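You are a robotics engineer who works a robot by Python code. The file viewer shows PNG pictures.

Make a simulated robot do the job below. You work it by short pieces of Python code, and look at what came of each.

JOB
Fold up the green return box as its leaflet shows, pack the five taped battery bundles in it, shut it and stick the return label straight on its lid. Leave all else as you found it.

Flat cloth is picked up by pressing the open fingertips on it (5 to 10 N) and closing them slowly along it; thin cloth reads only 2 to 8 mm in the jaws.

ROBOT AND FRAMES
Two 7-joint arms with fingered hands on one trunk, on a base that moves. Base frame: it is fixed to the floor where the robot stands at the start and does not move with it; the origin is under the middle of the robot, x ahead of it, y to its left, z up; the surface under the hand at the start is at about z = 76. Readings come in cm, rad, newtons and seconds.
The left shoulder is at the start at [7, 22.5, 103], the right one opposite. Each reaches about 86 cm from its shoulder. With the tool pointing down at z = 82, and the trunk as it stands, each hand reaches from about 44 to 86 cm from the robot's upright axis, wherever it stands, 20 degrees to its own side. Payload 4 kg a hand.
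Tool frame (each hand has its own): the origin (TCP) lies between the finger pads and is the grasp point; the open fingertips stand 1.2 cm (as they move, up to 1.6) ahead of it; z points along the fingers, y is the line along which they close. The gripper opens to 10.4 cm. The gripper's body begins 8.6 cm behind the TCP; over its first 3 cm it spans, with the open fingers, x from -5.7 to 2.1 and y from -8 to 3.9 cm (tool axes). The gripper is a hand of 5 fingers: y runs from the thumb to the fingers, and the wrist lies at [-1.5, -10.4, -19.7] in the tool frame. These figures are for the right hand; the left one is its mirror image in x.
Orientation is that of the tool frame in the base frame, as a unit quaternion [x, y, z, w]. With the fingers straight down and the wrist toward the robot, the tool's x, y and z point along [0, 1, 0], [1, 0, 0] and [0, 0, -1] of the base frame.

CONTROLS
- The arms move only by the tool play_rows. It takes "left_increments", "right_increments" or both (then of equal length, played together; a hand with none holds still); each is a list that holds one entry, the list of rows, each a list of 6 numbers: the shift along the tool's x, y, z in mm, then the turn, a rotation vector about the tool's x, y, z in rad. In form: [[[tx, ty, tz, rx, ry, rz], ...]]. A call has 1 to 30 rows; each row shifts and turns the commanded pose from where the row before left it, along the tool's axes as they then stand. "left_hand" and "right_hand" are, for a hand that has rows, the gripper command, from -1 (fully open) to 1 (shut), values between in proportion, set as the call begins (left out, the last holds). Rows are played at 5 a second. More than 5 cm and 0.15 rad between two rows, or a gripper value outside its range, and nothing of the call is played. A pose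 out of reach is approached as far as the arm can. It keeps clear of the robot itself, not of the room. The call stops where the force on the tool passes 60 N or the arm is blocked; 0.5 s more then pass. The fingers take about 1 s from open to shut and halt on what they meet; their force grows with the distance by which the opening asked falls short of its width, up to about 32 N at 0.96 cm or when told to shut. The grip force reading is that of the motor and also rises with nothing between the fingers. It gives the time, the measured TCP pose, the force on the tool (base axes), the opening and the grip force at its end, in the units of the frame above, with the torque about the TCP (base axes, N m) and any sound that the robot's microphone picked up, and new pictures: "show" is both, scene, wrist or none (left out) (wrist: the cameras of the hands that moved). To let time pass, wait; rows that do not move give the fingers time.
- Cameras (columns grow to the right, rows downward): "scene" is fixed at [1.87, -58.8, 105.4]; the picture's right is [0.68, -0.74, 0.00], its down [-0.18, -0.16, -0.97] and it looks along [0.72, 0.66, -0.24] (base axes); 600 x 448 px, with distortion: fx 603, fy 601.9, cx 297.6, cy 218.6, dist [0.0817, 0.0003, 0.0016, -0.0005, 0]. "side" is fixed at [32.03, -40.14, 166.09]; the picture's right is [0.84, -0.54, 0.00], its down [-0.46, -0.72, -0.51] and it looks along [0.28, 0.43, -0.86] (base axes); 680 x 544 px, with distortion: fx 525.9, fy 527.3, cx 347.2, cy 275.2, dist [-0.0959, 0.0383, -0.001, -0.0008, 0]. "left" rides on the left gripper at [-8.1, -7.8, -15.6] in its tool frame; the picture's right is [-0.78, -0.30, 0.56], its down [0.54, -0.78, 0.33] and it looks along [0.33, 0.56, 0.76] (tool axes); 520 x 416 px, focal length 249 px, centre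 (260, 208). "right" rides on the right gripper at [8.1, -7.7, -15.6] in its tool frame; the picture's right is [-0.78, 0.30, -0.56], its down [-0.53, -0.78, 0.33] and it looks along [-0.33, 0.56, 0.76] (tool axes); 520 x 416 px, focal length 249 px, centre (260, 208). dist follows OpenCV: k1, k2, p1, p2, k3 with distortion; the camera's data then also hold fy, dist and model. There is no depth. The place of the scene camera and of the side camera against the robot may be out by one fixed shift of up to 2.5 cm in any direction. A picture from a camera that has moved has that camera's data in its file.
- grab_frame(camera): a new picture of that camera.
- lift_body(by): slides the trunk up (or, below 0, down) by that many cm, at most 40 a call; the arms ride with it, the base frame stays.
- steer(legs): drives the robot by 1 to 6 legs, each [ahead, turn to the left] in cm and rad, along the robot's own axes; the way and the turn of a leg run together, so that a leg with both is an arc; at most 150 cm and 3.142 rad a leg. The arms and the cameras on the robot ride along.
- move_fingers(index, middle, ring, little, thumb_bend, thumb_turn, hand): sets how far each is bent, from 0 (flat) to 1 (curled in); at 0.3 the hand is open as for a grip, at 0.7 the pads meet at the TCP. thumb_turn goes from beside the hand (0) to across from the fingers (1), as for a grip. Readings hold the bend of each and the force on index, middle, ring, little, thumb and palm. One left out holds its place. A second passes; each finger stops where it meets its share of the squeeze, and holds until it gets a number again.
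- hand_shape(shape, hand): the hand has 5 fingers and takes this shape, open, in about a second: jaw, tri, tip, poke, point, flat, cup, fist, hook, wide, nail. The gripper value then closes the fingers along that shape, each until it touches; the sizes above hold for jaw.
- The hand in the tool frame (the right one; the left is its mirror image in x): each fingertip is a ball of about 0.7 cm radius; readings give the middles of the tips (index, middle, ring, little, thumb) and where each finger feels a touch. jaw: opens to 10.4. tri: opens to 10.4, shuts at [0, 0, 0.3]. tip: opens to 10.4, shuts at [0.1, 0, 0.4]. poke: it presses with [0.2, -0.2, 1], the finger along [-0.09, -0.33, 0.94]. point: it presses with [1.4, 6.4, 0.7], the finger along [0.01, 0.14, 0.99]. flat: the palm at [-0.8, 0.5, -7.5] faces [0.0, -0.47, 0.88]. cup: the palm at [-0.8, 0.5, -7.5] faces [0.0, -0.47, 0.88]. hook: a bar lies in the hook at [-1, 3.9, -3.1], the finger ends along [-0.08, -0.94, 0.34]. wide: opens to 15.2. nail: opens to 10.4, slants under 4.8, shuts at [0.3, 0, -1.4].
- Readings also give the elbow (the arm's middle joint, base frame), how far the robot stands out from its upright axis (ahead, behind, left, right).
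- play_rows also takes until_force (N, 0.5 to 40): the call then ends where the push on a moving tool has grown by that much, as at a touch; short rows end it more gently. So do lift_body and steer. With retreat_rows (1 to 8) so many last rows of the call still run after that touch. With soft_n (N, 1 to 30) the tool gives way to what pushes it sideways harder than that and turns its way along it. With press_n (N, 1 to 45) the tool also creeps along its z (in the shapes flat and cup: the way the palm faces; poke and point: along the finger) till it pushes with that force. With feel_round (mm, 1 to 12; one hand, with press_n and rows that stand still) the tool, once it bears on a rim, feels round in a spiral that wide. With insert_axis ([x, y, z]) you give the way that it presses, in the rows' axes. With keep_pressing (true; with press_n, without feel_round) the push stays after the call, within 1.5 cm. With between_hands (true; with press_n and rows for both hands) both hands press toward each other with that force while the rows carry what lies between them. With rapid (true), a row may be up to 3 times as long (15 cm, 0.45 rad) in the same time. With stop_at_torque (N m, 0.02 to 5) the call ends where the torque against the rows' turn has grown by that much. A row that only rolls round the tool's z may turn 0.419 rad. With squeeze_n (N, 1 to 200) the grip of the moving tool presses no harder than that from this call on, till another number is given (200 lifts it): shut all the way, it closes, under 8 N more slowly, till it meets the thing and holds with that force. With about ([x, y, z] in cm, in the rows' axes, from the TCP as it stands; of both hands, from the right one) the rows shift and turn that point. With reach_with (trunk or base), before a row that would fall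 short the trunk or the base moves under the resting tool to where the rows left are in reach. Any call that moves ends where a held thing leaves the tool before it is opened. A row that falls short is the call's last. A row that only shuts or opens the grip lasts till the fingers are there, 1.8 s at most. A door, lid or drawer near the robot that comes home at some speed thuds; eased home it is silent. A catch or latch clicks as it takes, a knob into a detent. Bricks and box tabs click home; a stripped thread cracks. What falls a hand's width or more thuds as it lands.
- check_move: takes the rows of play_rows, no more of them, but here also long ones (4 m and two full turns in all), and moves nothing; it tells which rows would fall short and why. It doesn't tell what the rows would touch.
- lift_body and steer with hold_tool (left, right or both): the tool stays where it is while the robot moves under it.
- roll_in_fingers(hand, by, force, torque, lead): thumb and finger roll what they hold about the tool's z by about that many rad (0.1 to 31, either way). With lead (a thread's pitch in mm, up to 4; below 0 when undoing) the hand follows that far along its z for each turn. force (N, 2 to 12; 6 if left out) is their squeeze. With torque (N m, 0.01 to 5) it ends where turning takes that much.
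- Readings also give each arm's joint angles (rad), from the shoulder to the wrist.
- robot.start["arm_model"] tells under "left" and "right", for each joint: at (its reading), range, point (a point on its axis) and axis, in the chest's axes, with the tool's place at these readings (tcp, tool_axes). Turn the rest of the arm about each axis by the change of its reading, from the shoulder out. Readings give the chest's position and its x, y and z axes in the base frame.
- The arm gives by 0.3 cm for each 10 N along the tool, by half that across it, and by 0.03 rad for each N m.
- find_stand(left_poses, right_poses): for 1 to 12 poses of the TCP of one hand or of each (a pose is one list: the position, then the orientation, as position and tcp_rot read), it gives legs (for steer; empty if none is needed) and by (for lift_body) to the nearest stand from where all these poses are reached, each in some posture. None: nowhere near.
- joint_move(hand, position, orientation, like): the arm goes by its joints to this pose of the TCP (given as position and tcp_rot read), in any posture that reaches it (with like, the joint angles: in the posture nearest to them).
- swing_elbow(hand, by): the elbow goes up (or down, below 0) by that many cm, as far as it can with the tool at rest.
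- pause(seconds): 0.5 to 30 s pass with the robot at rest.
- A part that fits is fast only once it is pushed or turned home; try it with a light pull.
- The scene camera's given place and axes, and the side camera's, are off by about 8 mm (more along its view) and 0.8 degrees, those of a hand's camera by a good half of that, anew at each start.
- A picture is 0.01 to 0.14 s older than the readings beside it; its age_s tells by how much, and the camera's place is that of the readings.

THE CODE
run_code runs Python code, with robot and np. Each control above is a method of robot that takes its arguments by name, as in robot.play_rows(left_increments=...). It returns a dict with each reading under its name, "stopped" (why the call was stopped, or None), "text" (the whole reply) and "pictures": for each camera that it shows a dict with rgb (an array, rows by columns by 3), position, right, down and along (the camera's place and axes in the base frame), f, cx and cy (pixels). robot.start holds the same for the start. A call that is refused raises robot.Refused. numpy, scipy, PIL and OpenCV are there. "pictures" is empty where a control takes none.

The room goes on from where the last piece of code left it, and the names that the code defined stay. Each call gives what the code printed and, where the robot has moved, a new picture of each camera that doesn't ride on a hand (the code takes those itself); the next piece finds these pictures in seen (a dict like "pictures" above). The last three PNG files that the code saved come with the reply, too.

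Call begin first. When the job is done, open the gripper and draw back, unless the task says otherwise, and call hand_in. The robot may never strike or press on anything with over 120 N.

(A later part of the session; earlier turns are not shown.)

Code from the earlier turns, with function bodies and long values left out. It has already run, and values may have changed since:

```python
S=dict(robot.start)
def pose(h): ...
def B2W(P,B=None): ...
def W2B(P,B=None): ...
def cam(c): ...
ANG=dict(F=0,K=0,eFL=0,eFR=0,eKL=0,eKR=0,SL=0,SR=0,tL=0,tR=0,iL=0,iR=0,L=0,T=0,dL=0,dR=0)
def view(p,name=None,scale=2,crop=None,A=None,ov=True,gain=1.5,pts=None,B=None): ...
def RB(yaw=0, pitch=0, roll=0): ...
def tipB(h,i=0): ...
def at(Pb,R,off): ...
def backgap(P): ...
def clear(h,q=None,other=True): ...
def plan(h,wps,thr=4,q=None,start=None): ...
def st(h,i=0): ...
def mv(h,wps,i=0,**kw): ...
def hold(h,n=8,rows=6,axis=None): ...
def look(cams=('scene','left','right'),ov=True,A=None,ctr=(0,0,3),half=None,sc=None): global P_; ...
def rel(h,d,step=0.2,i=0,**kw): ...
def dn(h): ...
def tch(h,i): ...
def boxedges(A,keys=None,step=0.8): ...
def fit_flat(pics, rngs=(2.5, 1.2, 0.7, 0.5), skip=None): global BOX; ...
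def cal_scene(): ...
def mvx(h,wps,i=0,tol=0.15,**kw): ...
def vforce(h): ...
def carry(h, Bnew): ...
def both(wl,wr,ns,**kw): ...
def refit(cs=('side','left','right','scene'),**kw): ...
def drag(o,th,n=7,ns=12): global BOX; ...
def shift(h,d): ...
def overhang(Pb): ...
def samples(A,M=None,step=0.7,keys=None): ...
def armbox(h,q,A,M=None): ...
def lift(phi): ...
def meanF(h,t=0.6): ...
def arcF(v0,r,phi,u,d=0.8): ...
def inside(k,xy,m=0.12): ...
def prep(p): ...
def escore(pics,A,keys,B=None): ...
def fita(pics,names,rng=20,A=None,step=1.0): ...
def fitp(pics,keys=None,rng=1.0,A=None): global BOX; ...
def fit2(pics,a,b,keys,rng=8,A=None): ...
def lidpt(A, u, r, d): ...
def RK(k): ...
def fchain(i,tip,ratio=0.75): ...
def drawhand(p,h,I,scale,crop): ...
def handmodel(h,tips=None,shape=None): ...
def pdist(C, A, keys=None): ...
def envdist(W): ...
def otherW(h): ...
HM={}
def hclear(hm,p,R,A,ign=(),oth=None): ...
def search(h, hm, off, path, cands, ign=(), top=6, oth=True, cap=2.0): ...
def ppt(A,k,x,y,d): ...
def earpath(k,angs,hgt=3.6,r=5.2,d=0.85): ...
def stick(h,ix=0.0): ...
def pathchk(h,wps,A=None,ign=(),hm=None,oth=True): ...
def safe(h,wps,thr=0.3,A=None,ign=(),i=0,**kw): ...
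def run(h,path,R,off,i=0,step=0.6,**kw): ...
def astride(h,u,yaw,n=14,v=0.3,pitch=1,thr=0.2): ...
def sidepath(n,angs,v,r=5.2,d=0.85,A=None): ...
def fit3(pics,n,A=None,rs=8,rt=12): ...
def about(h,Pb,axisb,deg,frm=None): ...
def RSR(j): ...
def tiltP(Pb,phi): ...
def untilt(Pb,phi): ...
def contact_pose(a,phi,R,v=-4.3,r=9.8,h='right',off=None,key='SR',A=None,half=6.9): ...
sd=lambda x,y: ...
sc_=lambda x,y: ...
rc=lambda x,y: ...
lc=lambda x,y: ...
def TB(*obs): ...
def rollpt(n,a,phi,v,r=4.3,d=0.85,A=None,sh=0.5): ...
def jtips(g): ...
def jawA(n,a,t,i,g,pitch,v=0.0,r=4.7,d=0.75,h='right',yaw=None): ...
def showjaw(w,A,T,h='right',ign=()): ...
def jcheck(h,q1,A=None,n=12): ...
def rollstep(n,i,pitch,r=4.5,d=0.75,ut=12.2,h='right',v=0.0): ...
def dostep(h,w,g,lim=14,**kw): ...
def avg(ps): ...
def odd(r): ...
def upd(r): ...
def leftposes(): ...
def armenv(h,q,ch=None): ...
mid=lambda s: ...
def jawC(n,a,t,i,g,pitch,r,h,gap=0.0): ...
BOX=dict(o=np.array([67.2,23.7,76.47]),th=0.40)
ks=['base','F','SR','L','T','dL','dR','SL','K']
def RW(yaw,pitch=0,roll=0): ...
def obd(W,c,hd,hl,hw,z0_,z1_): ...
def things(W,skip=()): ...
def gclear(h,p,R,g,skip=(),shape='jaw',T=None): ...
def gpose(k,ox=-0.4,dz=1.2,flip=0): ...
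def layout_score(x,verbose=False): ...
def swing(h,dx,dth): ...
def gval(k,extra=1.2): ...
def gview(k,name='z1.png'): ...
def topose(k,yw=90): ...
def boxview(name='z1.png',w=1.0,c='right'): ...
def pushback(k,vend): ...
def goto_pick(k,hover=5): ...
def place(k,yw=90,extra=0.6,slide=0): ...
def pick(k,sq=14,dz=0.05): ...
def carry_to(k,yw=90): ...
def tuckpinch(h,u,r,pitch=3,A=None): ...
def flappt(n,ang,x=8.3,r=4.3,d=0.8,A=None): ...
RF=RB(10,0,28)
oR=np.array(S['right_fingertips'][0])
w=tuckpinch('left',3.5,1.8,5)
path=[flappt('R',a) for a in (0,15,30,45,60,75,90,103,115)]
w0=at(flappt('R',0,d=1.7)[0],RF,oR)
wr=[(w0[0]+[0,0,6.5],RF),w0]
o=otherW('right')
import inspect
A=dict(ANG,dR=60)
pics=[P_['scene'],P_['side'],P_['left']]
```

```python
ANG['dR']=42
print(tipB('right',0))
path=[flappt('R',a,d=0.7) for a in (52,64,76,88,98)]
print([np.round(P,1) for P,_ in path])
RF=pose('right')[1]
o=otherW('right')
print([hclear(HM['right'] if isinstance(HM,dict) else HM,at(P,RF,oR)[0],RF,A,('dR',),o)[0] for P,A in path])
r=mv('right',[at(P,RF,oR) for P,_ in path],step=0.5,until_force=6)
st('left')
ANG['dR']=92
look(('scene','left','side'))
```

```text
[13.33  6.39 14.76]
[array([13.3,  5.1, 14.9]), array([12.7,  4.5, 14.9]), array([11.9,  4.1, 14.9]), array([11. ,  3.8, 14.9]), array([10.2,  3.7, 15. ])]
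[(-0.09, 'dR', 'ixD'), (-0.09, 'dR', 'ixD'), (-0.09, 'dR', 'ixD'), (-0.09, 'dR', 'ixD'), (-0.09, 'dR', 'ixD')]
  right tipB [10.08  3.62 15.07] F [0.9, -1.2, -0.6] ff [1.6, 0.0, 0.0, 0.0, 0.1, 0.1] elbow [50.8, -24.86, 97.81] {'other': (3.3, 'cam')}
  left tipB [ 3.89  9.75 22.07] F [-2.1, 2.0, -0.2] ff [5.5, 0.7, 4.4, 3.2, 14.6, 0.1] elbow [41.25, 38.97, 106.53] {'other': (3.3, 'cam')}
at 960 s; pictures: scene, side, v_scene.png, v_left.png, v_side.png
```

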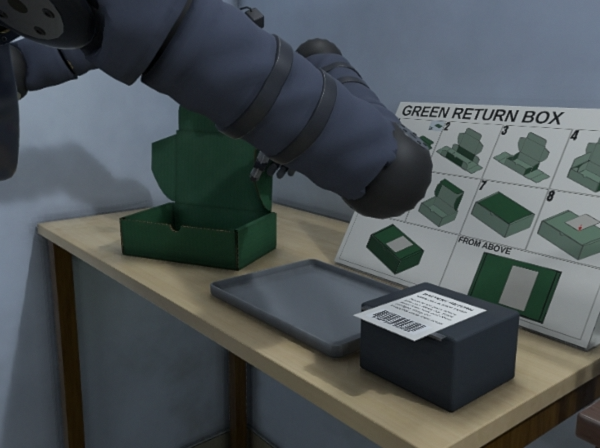

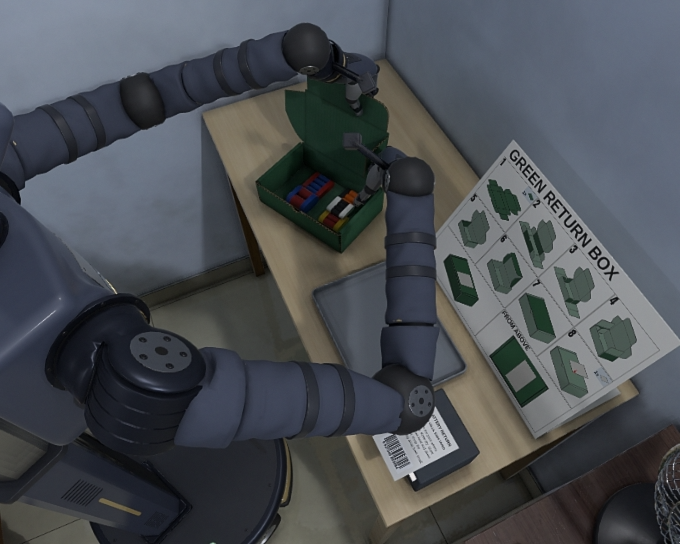

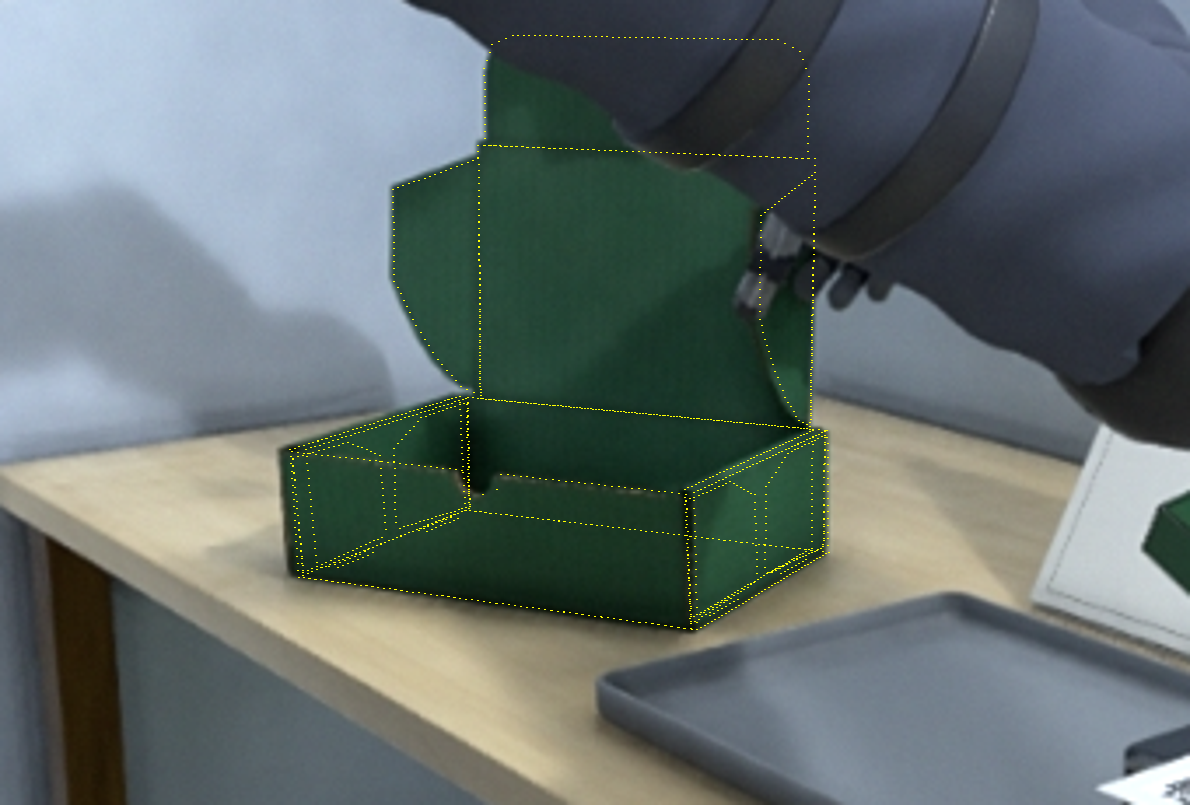

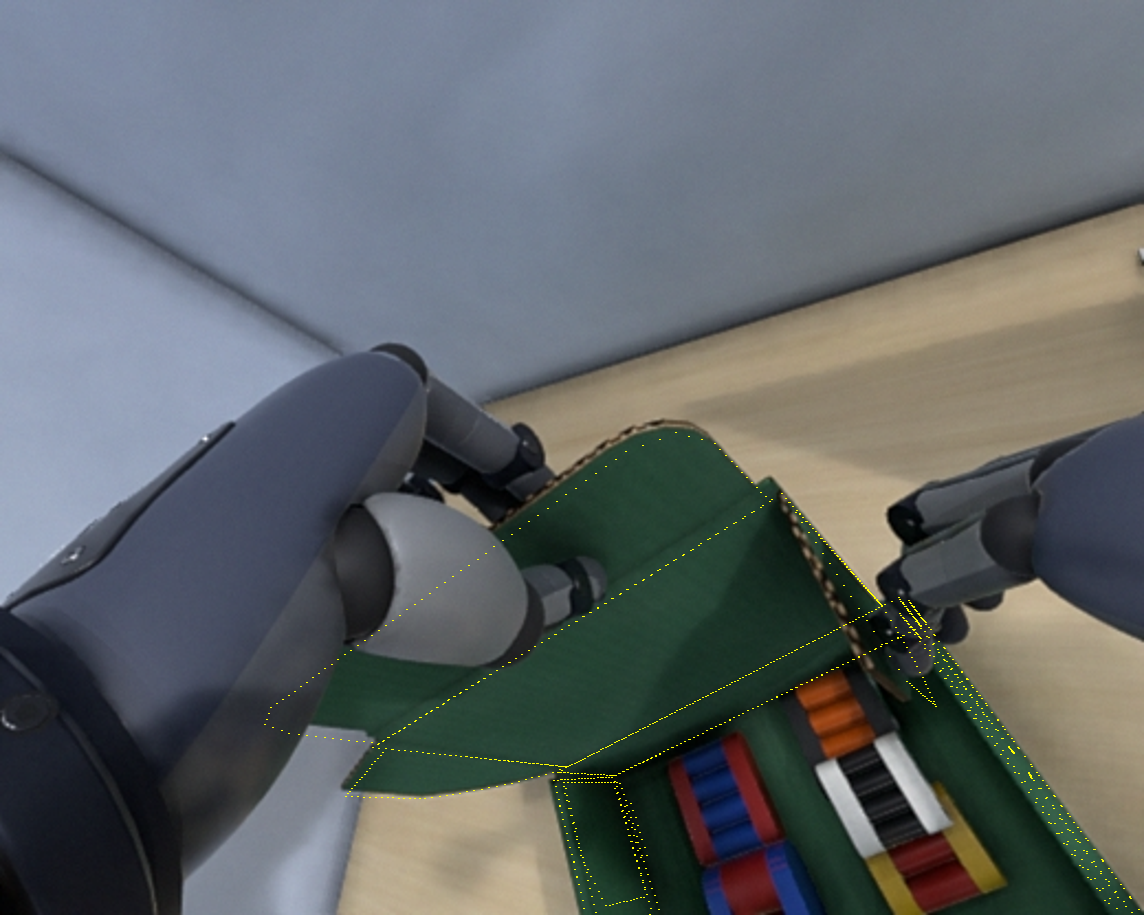

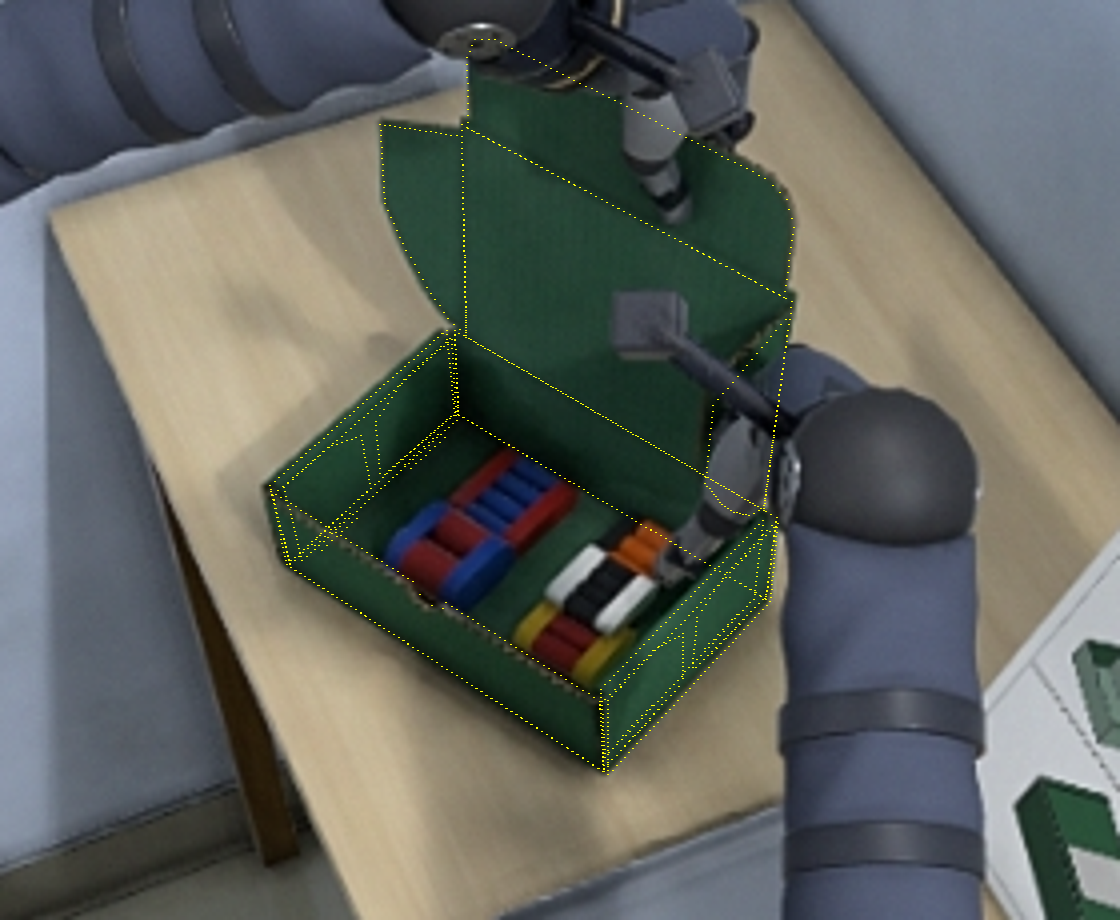

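```python
r=mv('right',[at(flappt('R',a,d=0.7)[0],RF,oR) for a in (107,116)],step=0.4,until_force=6)
ANG['dR']=116
p1=cam('left'); view(p1,'a1.png',3,(280,170,520,380))
upd(robot.pause(seconds=1.0))
r=mv('right',[at(flappt('R',a,d=0.7)[0],RF,oR) for a in (100,85,70,60)],step=0.7,until_force=6)
ANG['dR']=88
p2=cam('left'); view(p2,'a2.png',3,(280,170,520,380))
p3=cam('scene'); view(p3,'a3.png',4,(100,90,330,290))
```

```text
right tipB [ 9.09  4.03 14.92] F [0.4, -0.9, 0.1] ff [1.6, 0.0, 0.0, 0.0, 0.0, 0.0] elbow [50.78, -24.12, 97.57] {'other': (2.8, 'cam')}
  right tipB [12.7   4.43 14.82] F [-0.6, -0.2, 0.4] ff [0.0, 0.0, 0.0, 0.0, 0.0, 0.1] elbow [50.14, -25.76, 98.0] {}
at 964 s; pictures: scene, side, a1.png, a2.png, a3.png
```

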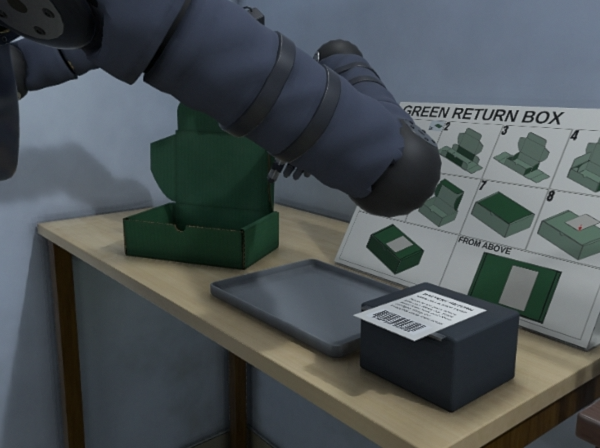

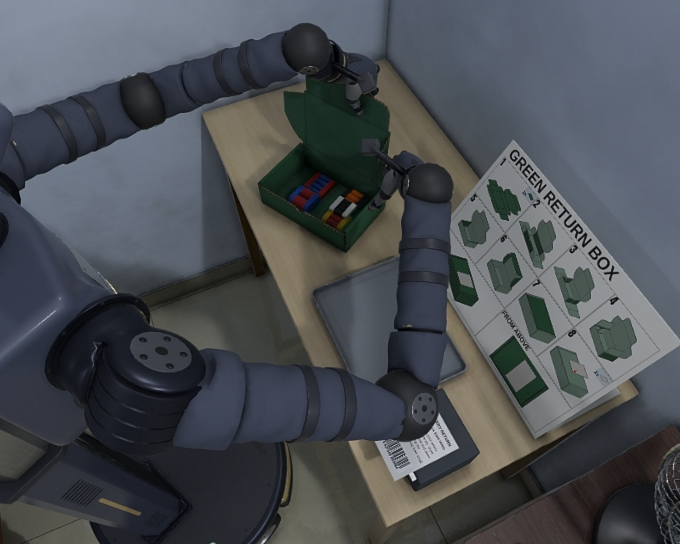

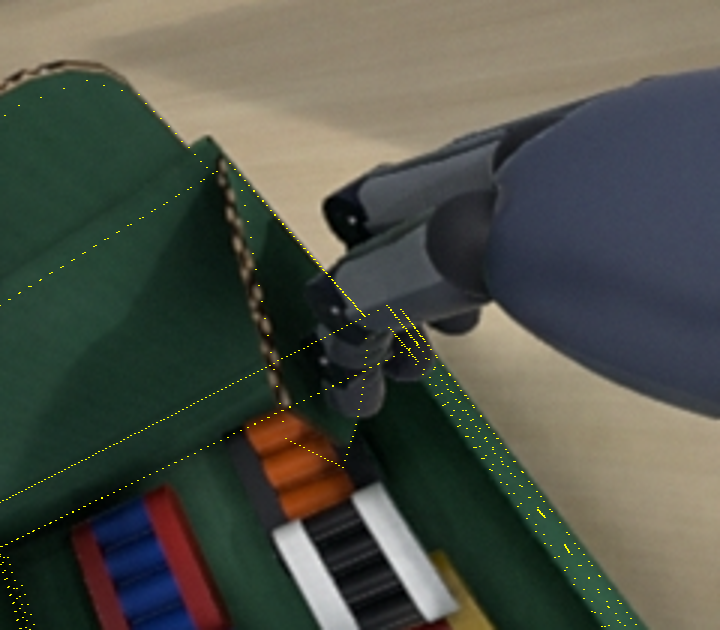

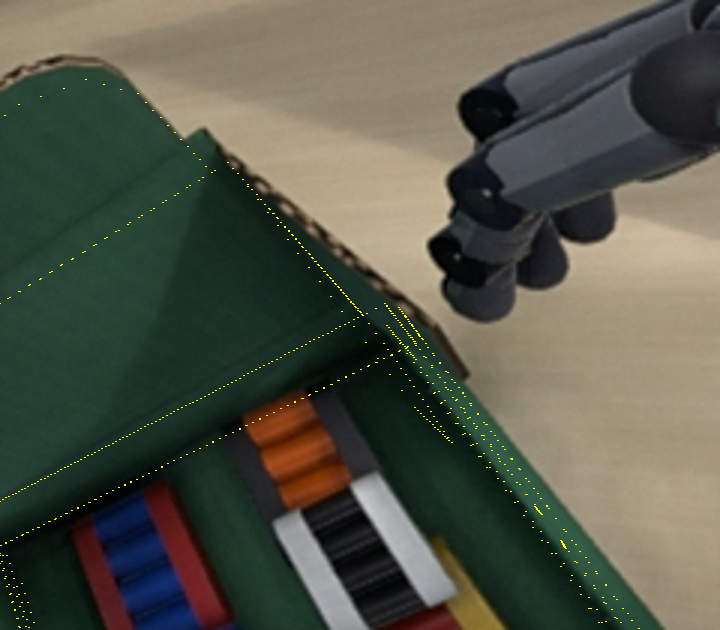

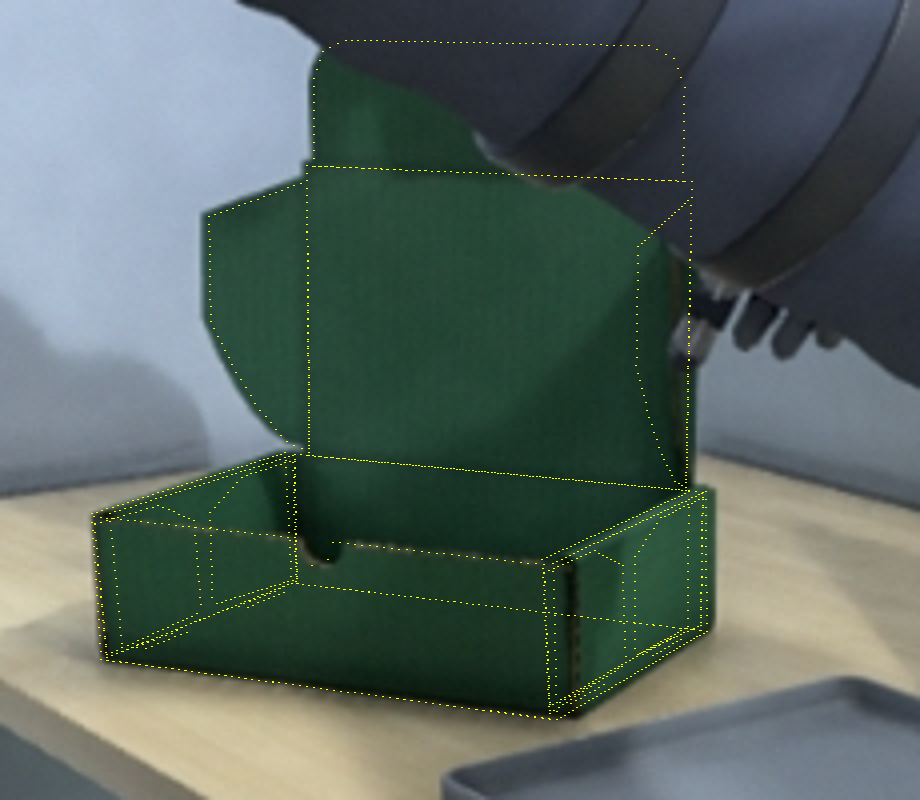

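```python
def refit(names=(),cams=('scene','side','left'),rng=12,pr=1.0):
    pics=[cam(c) for c in cams]
    fitp(pics,keys=ks,rng=pr)
    if names: fita(pics,list(names),rng)
    return pics
ANG['dR']=72
pics=refit(['dR'])
print(tipB('right',0)); st('left')
view(pics[2],'a2.png',3,(280,170,520,380)); view(pics[0],'a3.png',4,(100,90,330,290))
```

```text
pose [67.22 24.1 ] 0.3848 moved [ 0.32 -0.18  0.6 ] score 788
  dR 78.0 score 68/62;
[12.58  3.7  14.82]
  left tipB [ 4.1   9.47 22.14] F [-0.8, -0.1, -0.2] ff [6.5, 1.2, 3.7, 2.7, 14.7, 0.0] elbow [41.25, 38.97, 106.53] {}
at 964 s; pictures: a2.png, a3.png
```

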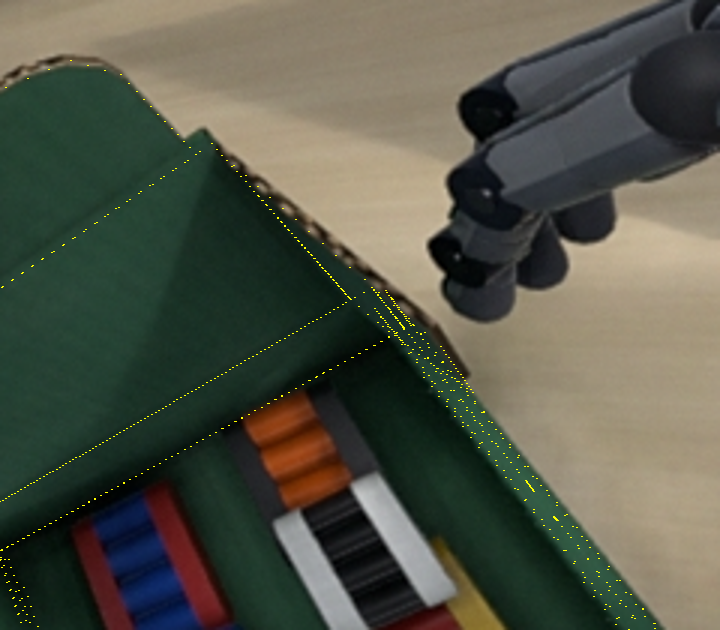

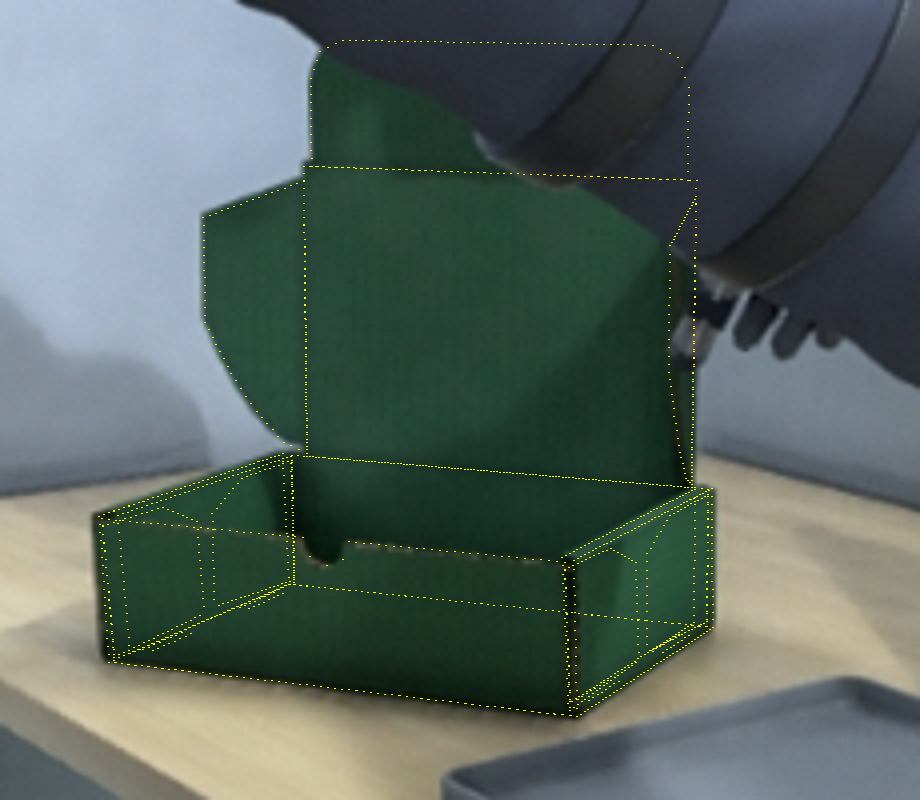

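```python
ANG['dR']=75
hm=HM['right'] if isinstance(HM,dict) else HM
path=[flappt('R',a,d=0.8) for a in (75,90,105,120,135)]
o=otherW('right')
for c in [(10,0,28),(15,0,35),(25,0,35),(25,0,45),(35,0,35)]:
    R=RB(*c); print(c,[hclear(hm,at(P,R,oR)[0],R,A,(),o)[:3] for P,A in path[-2:]])
out=search('right',hm,oR,path,[(y,p,r) for y in (0,10,20,30,45) for p in (-10,0,10) for r in (20,30,40,50)])
```

```text
(10, 0, 28) [[(0.01, 'dR', 'ixD'), (1.45, 'L', 'midM'), (2.99, 'T', 'ixP')], [(-0.23, 'dR', 'ixM'), (0.56, 'L', 'midP'), (2.35, 'T', 'midP')]]
(15, 0, 35) [[(0.01, 'dR', 'ixD'), (1.19, 'L', 'midM'), (2.97, 'T', 'ixP')], [(-0.24, 'dR', 'ixM'), (0.26, 'L', 'midP'), (2.29, 'T', 'ixP')]]
(25, 0, 35) [[(-0.16, 'dR', 'ixM'), (0.58, 'L', 'midP'), (2.58, 'T', 'ixP')], [(-0.67, 'dR', 'midM'), (-0.36, 'L', 'midP'), (1.83, 'T', 'ixP')]]
(25, 0, 45) [[(-0.05, 'dR', 'midM'), (0.64, 'L', 'midM'), (2.87, 'T', 'ixP')], [(-0.7, 'dR', 'midM'), (-0.43, 'L', 'midP'), (2.02, 'T', 'ixP')]]
(35, 0, 35) [[(-0.46, 'dR', 'midM'), (-0.1, 'L', 'midP'), (2.11, 'T', 'ixP')], [(-0.75, 'L', 'midP'), (-0.69, 'dR', 'midM'), (1.4, 'T', 'ixP')]]
   ((10, 10, 30), (0.01, 'dR', 'ixD'), 0.72, 0.0, 3.6)
   ((0, 0, 40), (0.01, 'dR', 'ixD'), 0.77, 0.0, 3.7)
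   ((0, 10, 20), (0.01, 'dR', 'ixD'), 0.61, 0.0, 4.5)
   ((0, -10, 50), (-0.01, 'dR', 'ixM'), 0.93, 0.0, 3.8)
   ((0, 0, 30), (-0.02, 'dR', 'ixM'), 0.74, 0.0, 5.5)
   ((0, 10, 30), (0.01, 'dR', 'ixD'), 0.63, 0.0, 2.8)
at 964 s; pictures: none, as the robot has not moved
```

```python
RF=RB(4,4,31)
print([hclear(hm,at(P,RF,oR)[0],RF,A,(),o)[:3] for P,A in path[-1:]])
r=mv('right',[at(flappt('R',66,d=0.8)[0],RF,oR)],step=0.6,until_force=6)
r=mv('right',[at(flappt('R',a,d=0.7)[0],RF,oR) for a in (78,92,106,120,130,137)],step=0.5,until_force=6)
ANG['dR']=132
pics=refit(['dR']); view(pics[2],'a1.png',3,(280,170,520,380))
r=mv('right',[at(flappt('R',a,d=0.7)[0],RF,oR) for a in (120,105,90,78,68)],step=0.7,until_force=6)
ANG['dR']=88
pics=refit(['dR'])
view(pics[2],'a2.png',3,(280,170,520,380)); view(pics[0],'a3.png',4,(100,90,330,290))
```

```text
[[(0.01, 'dR', 'ixD'), (1.19, 'L', 'midM'), (2.93, 'T', 'ixP')]]
  right tipB [12.57  4.58 14.93] F [0.7, 0.1, -0.1] ff [0.1, 0.1, 0.0, 0.0, 0.0, 0.1] elbow [49.34, -26.61, 96.73] {}
  right tipB [ 7.6   4.71 14.97] F [-0.1, -3.5, 0.5] ff [2.4, 0.0, 0.0, 0.0, 0.0, 0.0] elbow [49.72, -23.42, 95.72] {'disp': (3.1, 'elbow'), 'other': (3.4, 'cam')}
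  pose [67.46 23.78] 0.4297 moved [ 0.24 -0.33  0.67] score 667
  dR 131.0 score 46/41;
  right tipB [12.49  4.38 14.82] F [0.4, -1.2, -0.3] ff [0.1, 0.0, 0.0, 0.1, 0.0, 0.0] elbow [49.48, -26.5, 96.83] {}
  pose [67.45 23.92] 0.4370 moved [-0.01  0.14  0.11] score 764
  dR 89.0 score 71/60;
at 971 s; pictures: scene, side, a1.png, a2.png, a3.png
```

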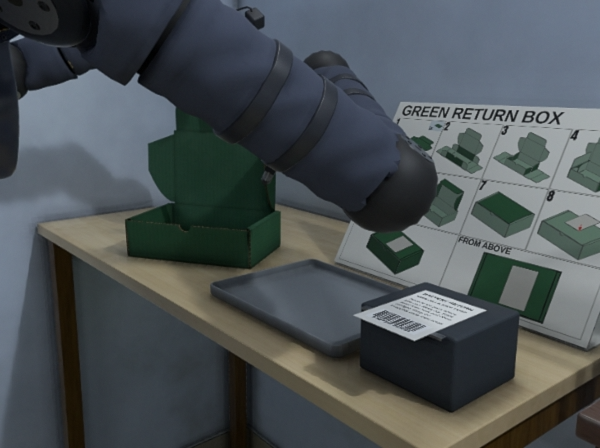

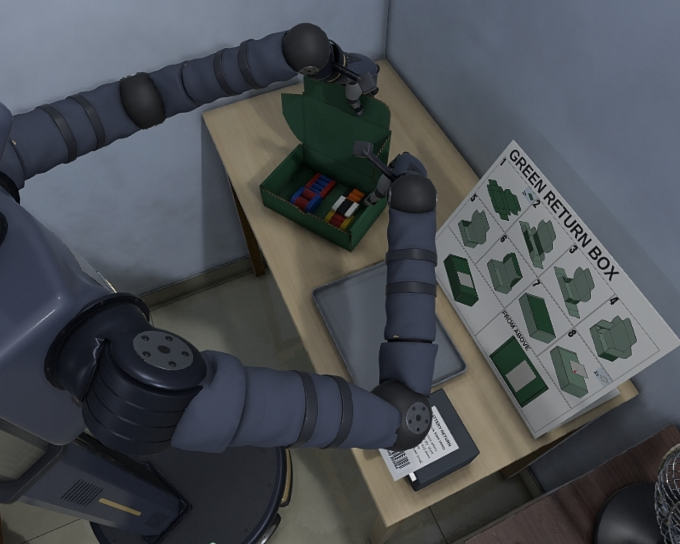

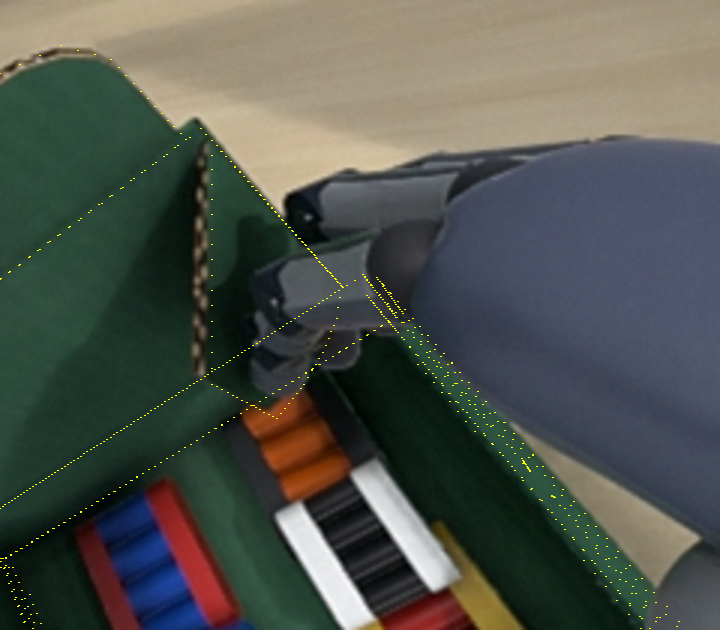

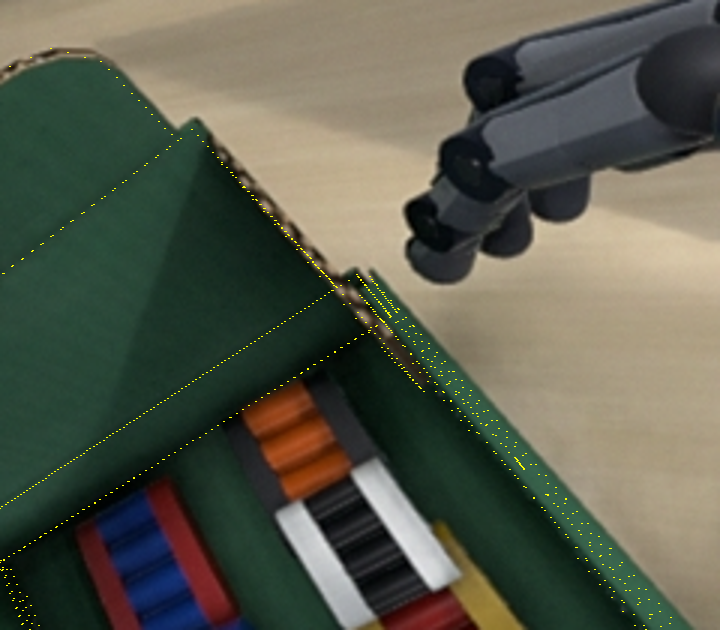

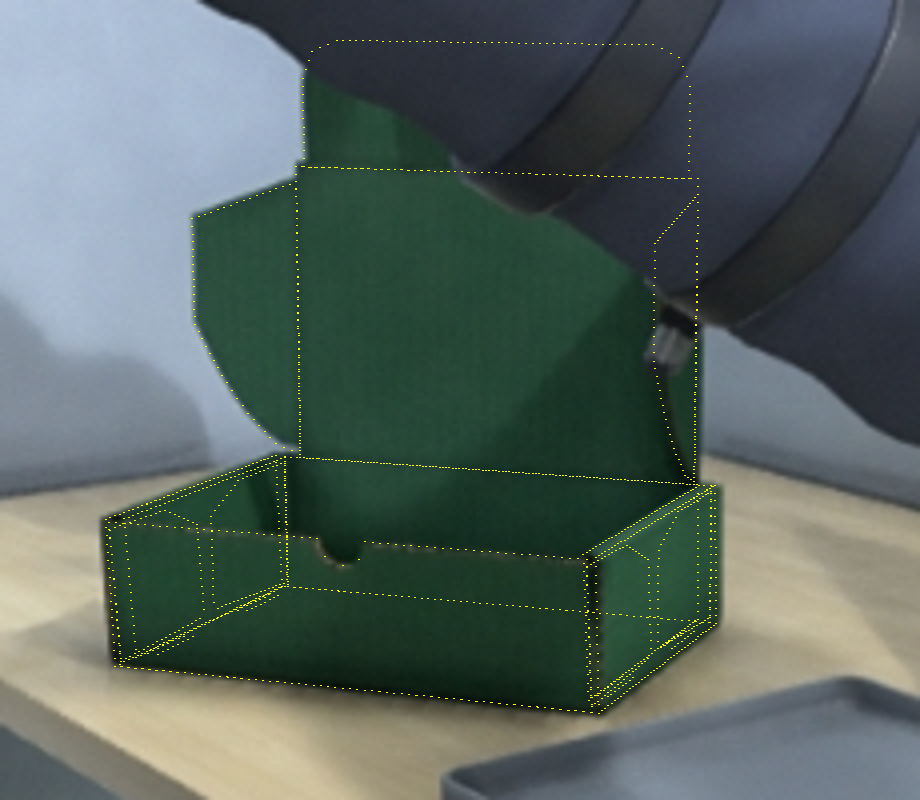

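```python
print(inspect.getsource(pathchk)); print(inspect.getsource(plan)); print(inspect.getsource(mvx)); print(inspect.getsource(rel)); print(type(HM))
p,R=pose('right')
w1=(B2W(W2B(p)+[2.5,-0.5,1]),R); w2=(B2W(W2B(p)+[5,-1,10]),RB(6,4,15)); w3=(B2W([17,2,29]),RB(6,5,5))
safe('right',[w1,w2,w3],thr=0.3)
print(S['right_joint angles'])
```

```text
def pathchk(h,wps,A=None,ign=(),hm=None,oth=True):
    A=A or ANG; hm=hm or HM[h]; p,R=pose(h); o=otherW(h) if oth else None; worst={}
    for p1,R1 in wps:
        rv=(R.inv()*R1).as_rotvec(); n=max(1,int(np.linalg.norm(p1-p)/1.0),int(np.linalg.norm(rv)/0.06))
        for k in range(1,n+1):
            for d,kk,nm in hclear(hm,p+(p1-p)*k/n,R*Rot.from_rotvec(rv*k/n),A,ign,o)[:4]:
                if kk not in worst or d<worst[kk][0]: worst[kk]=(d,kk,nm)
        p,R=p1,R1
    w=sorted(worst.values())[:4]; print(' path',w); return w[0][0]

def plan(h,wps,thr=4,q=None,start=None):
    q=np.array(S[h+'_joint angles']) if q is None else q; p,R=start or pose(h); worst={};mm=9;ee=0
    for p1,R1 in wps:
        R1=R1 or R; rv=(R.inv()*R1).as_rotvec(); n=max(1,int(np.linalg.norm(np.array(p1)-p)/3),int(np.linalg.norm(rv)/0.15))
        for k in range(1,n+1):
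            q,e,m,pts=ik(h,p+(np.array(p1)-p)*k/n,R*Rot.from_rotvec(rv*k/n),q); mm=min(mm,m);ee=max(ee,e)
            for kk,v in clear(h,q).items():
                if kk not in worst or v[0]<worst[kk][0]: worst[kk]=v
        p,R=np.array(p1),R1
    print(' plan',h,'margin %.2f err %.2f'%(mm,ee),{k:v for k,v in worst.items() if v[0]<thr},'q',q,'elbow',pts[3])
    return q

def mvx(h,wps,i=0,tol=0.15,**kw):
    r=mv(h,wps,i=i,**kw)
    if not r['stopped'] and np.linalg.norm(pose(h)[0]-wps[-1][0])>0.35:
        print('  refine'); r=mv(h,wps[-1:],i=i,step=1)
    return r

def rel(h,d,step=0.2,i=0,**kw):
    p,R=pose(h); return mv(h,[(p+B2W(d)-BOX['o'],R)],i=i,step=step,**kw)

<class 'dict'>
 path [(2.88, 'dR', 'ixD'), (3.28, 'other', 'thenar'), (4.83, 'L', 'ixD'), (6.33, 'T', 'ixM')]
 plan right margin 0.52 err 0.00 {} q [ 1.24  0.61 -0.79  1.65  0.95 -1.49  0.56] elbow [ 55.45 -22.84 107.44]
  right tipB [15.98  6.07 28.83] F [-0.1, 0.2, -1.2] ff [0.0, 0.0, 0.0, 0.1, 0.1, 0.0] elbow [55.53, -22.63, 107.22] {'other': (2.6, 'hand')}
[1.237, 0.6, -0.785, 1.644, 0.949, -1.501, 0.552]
at 974 s; pictures: scene, side
```

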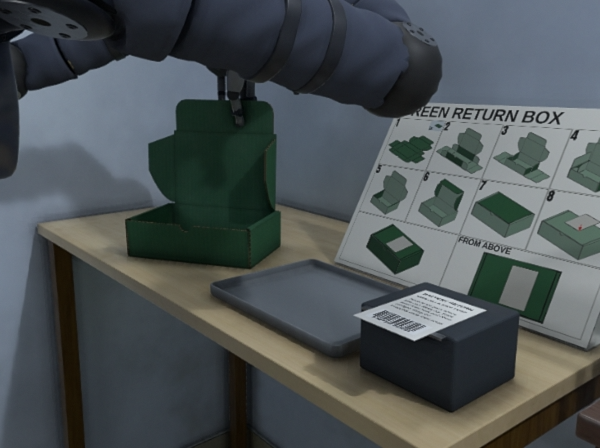

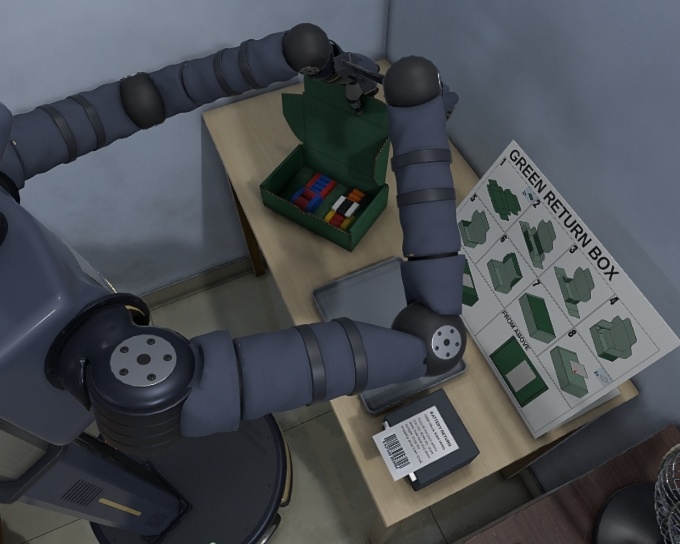

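```python
upd(robot.play_rows(left_increments=[[[0]*6]*4],left_hand=-0.3)); HM['left']=handmodel('left'); st('left')
p,R=pose('left')
safe('left',[(p+[0,0,6.5],R),(B2W([-19,6,29]),RB(-6,3,-5))],thr=0.3)
pics=refit(['L'],cams=('scene','side','right'),rng=8)
look(('scene','side','right'))
print(S['left_finger tips'] if 'left_finger tips' in S else [k for k in S if 'tip' in k], oR)
```

```text
left tipB [ 4.59 12.56 22.57] F [-0.8, 0.7, -0.7] ff [0.0, 0.0, 0.0, 0.0, 0.1, 0.0] elbow [41.19, 39.11, 106.75] {'other': (2.5, 'cam')}
 path [(1.42, 'other', 'cam'), (2.81, 'T', 'ixD'), (4.06, 'L', 'thD'), (7.24, 'dR', 'ixD')]
 plan left margin 0.33 err 0.00 {'other': (0.4, 'cam')} q [ 1.18  0.61 -0.69  1.69  0.81 -1.66  0.71] elbow [ 30.28  53.64 106.11]
  left tipB [-18.12  10.18  28.42] F [0.5, 0.0, 0.2] ff [0.1, 0.1, 0.1, 0.0, 0.0, 0.0] elbow [30.2, 53.92, 105.86] {}
  refine
  left tipB [-17.9    9.98  29.07] F [0.5, 0.5, 0.1] ff [0.0, 0.1, 0.0, 0.0, 0.0, 0.1] elbow [30.37, 53.53, 106.19] {}
  pose [67.47 23.63] 0.4360 moved [ 0.02 -0.29 -0.02] score 967
  L -1.0 score 93/77;
['left_fingertips', 'right_fingertips'] [0.64 4.01 0.4 ]
at 980 s; pictures: scene, side, v_scene.png, v_side.png, v_right.png
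```

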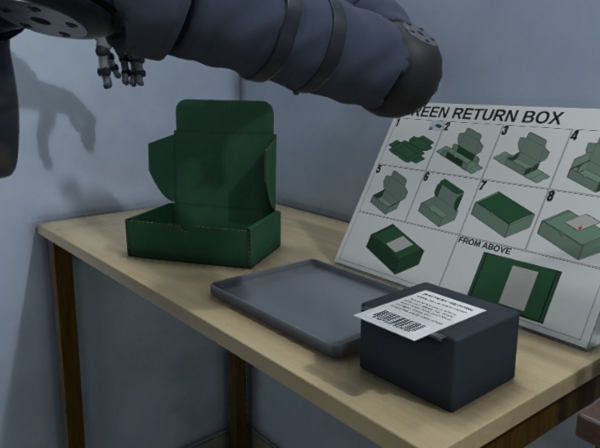

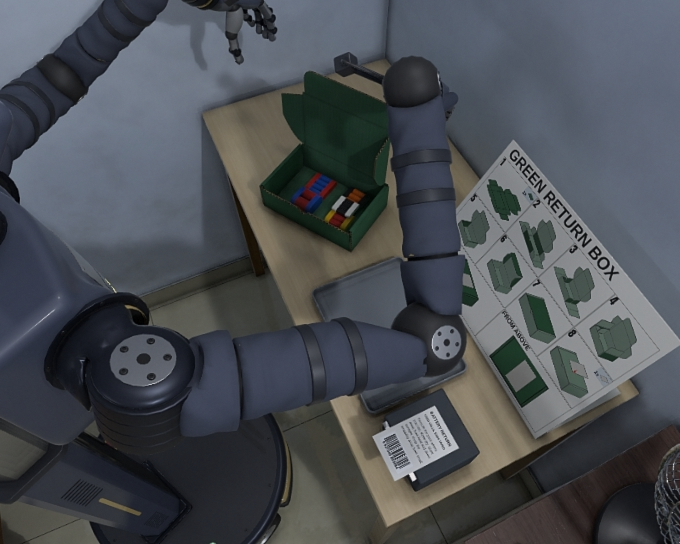

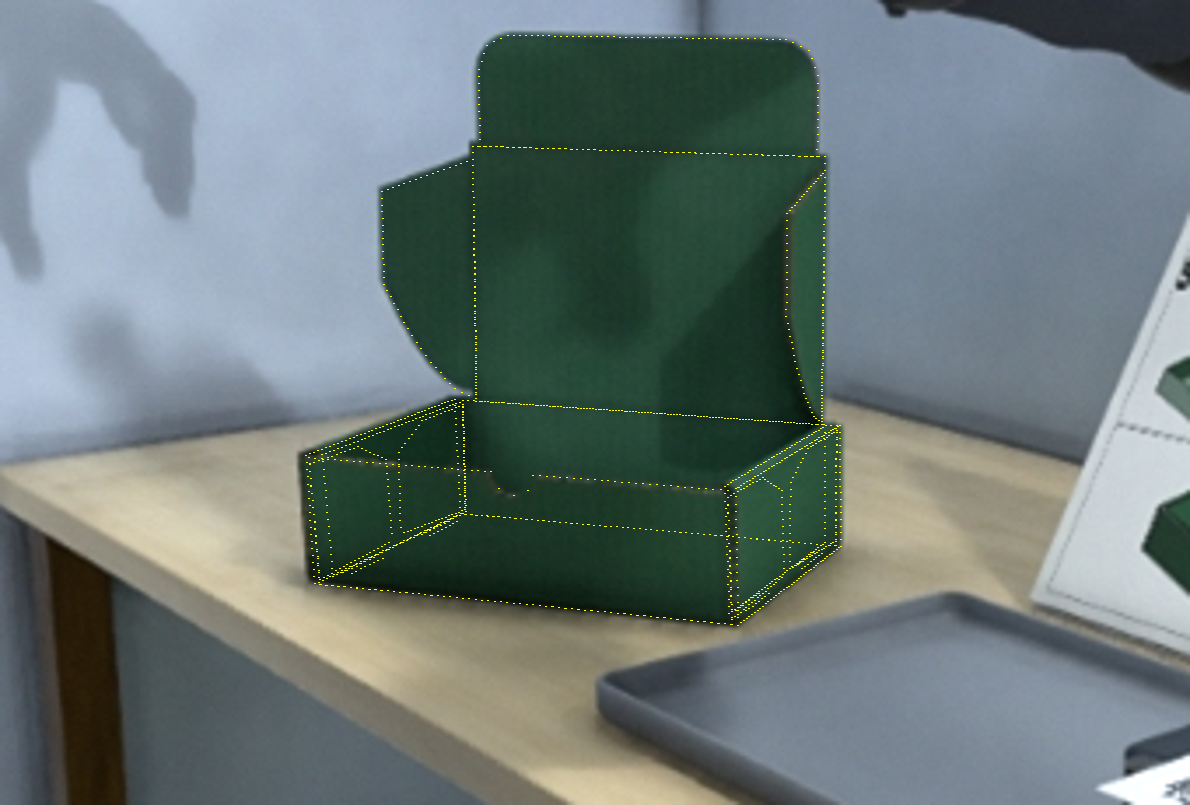

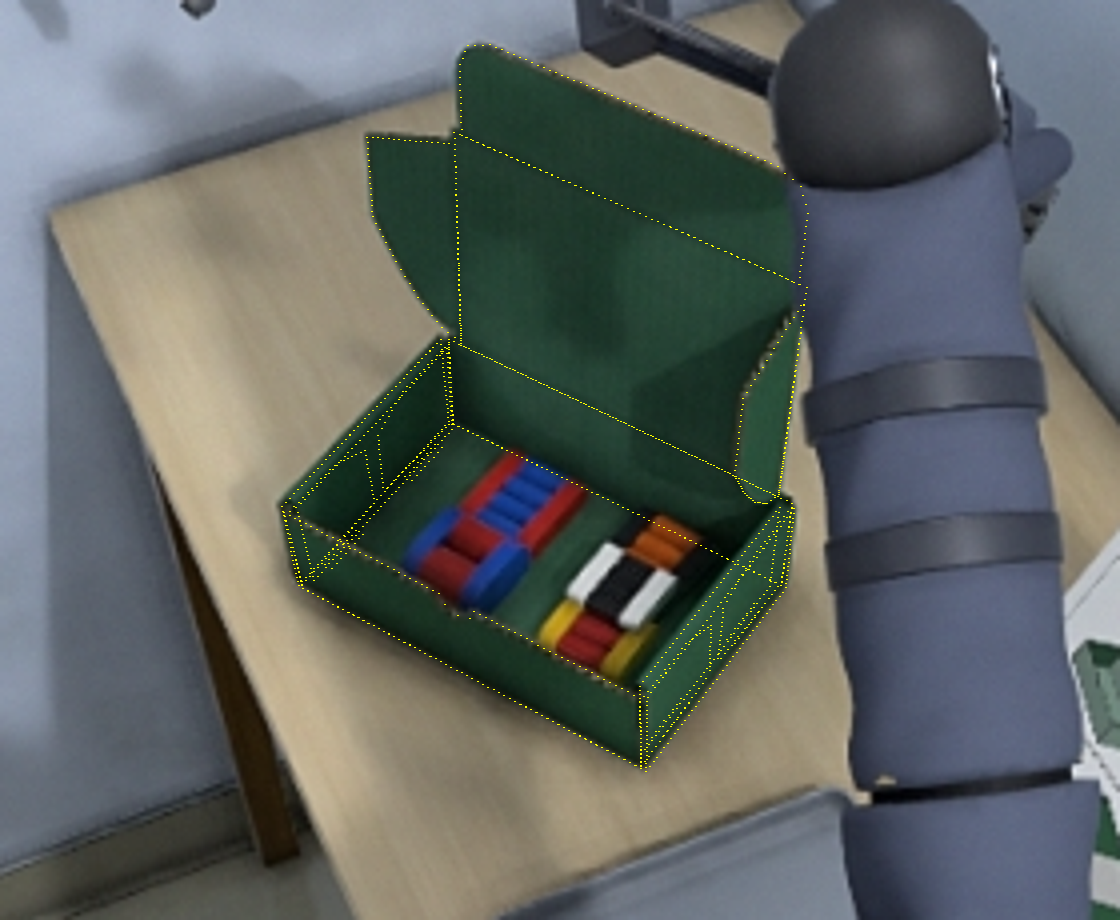

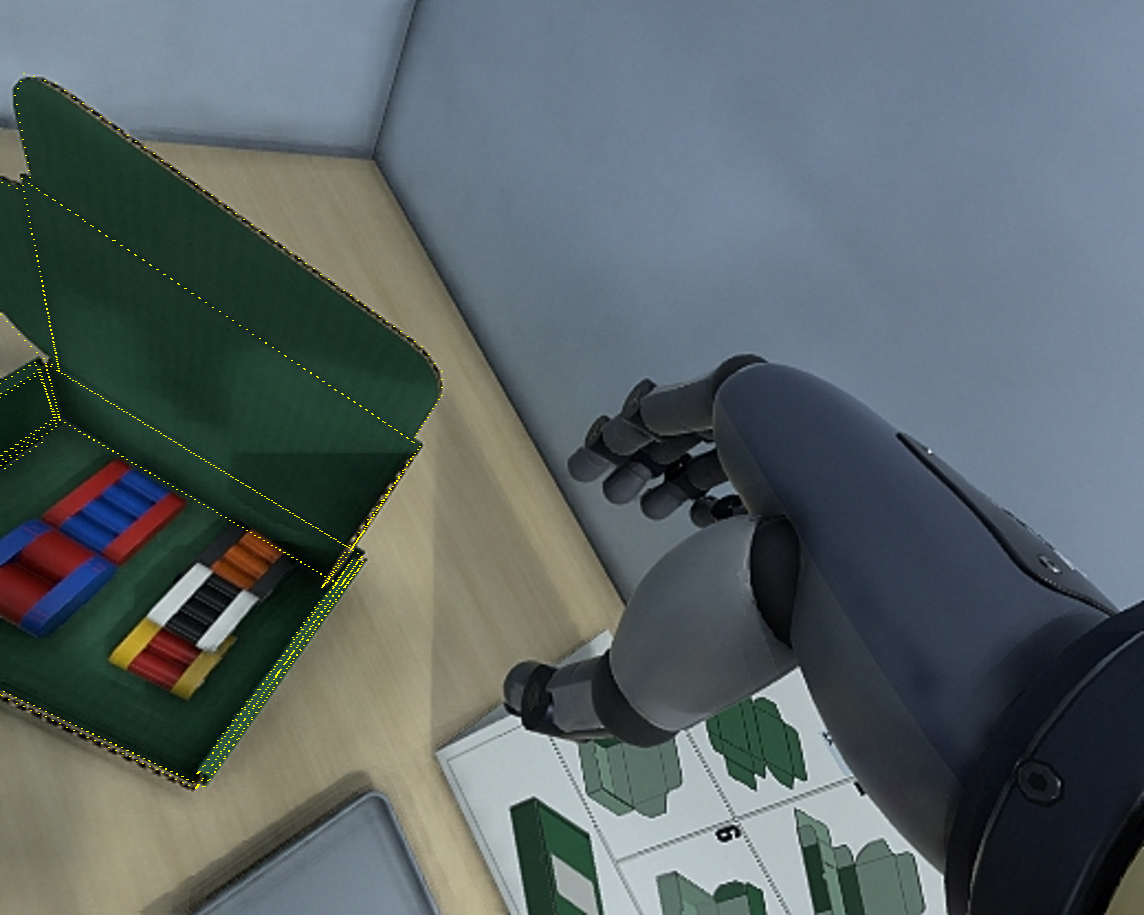

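```python
tp=tuckpinch('right',-3.0,1.8,5)
safe('right',[(tp[0]+[0,0,7],tp[1]),tp],thr=0.3,until_force=6)
upd(robot.play_rows(right_increments=[[[0]*6]*6],right_hand=1,squeeze_n=16)); HM['right']=handmodel('right'); st('right')
pics=refit(['L'],cams=('scene','side','left'),rng=6)
oL=oR*[-1,1,1]
print(pose('left')[1].inv().apply(np.array(S['left_fingertips'][0])-pose('left')[0]) if np.abs(S['left_fingertips'][0][2])>20 else S['left_fingertips'][0], oL)
path=[flappt('L',a,d=0.8) for a in (0,30,60,90,115,135)]
out=search('left',HM['left'],oL,path,[(y,p,r) for y in (5,-4,-12,-20) for p in (-5,4,12) for r in (-15,-23,-31,-40)],top=10)
```

```text
path [(-1.67, 'other', 'cam'), (2.09, 'T', 'ixD'), (3.47, 'L', 'thD'), (7.04, 'dL', 'ixD')]
 plan right margin 0.46 err 0.00 {'other': (-2.2, 'cam')} q [ 1.3   0.09 -1.06  1.26  0.64 -1.39  0.74] elbow [ 55.61  -5.63 107.5 ]
Traceback (most recent call last):
  File "code161", line 2, in <module>
    safe('right',[(tp[0]+[0,0,7],tp[1]),tp],thr=0.3,until_force=6)
    ~~~~^^^^^^^^^^^^^^^^^^^^^^^^^^^^^^^^^^^^^^^^^^^^^^^^^^^^^^^^^^
  File "code58", line 13, in safe
    if m<thr: raise RuntimeError('path too close')
              ^^^^^^^^^^^^^^^^^^^^^^^^^^^^^^^^^^^^
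RuntimeError: path too close
at 980 s; pictures: none, as the robot has not moved
```

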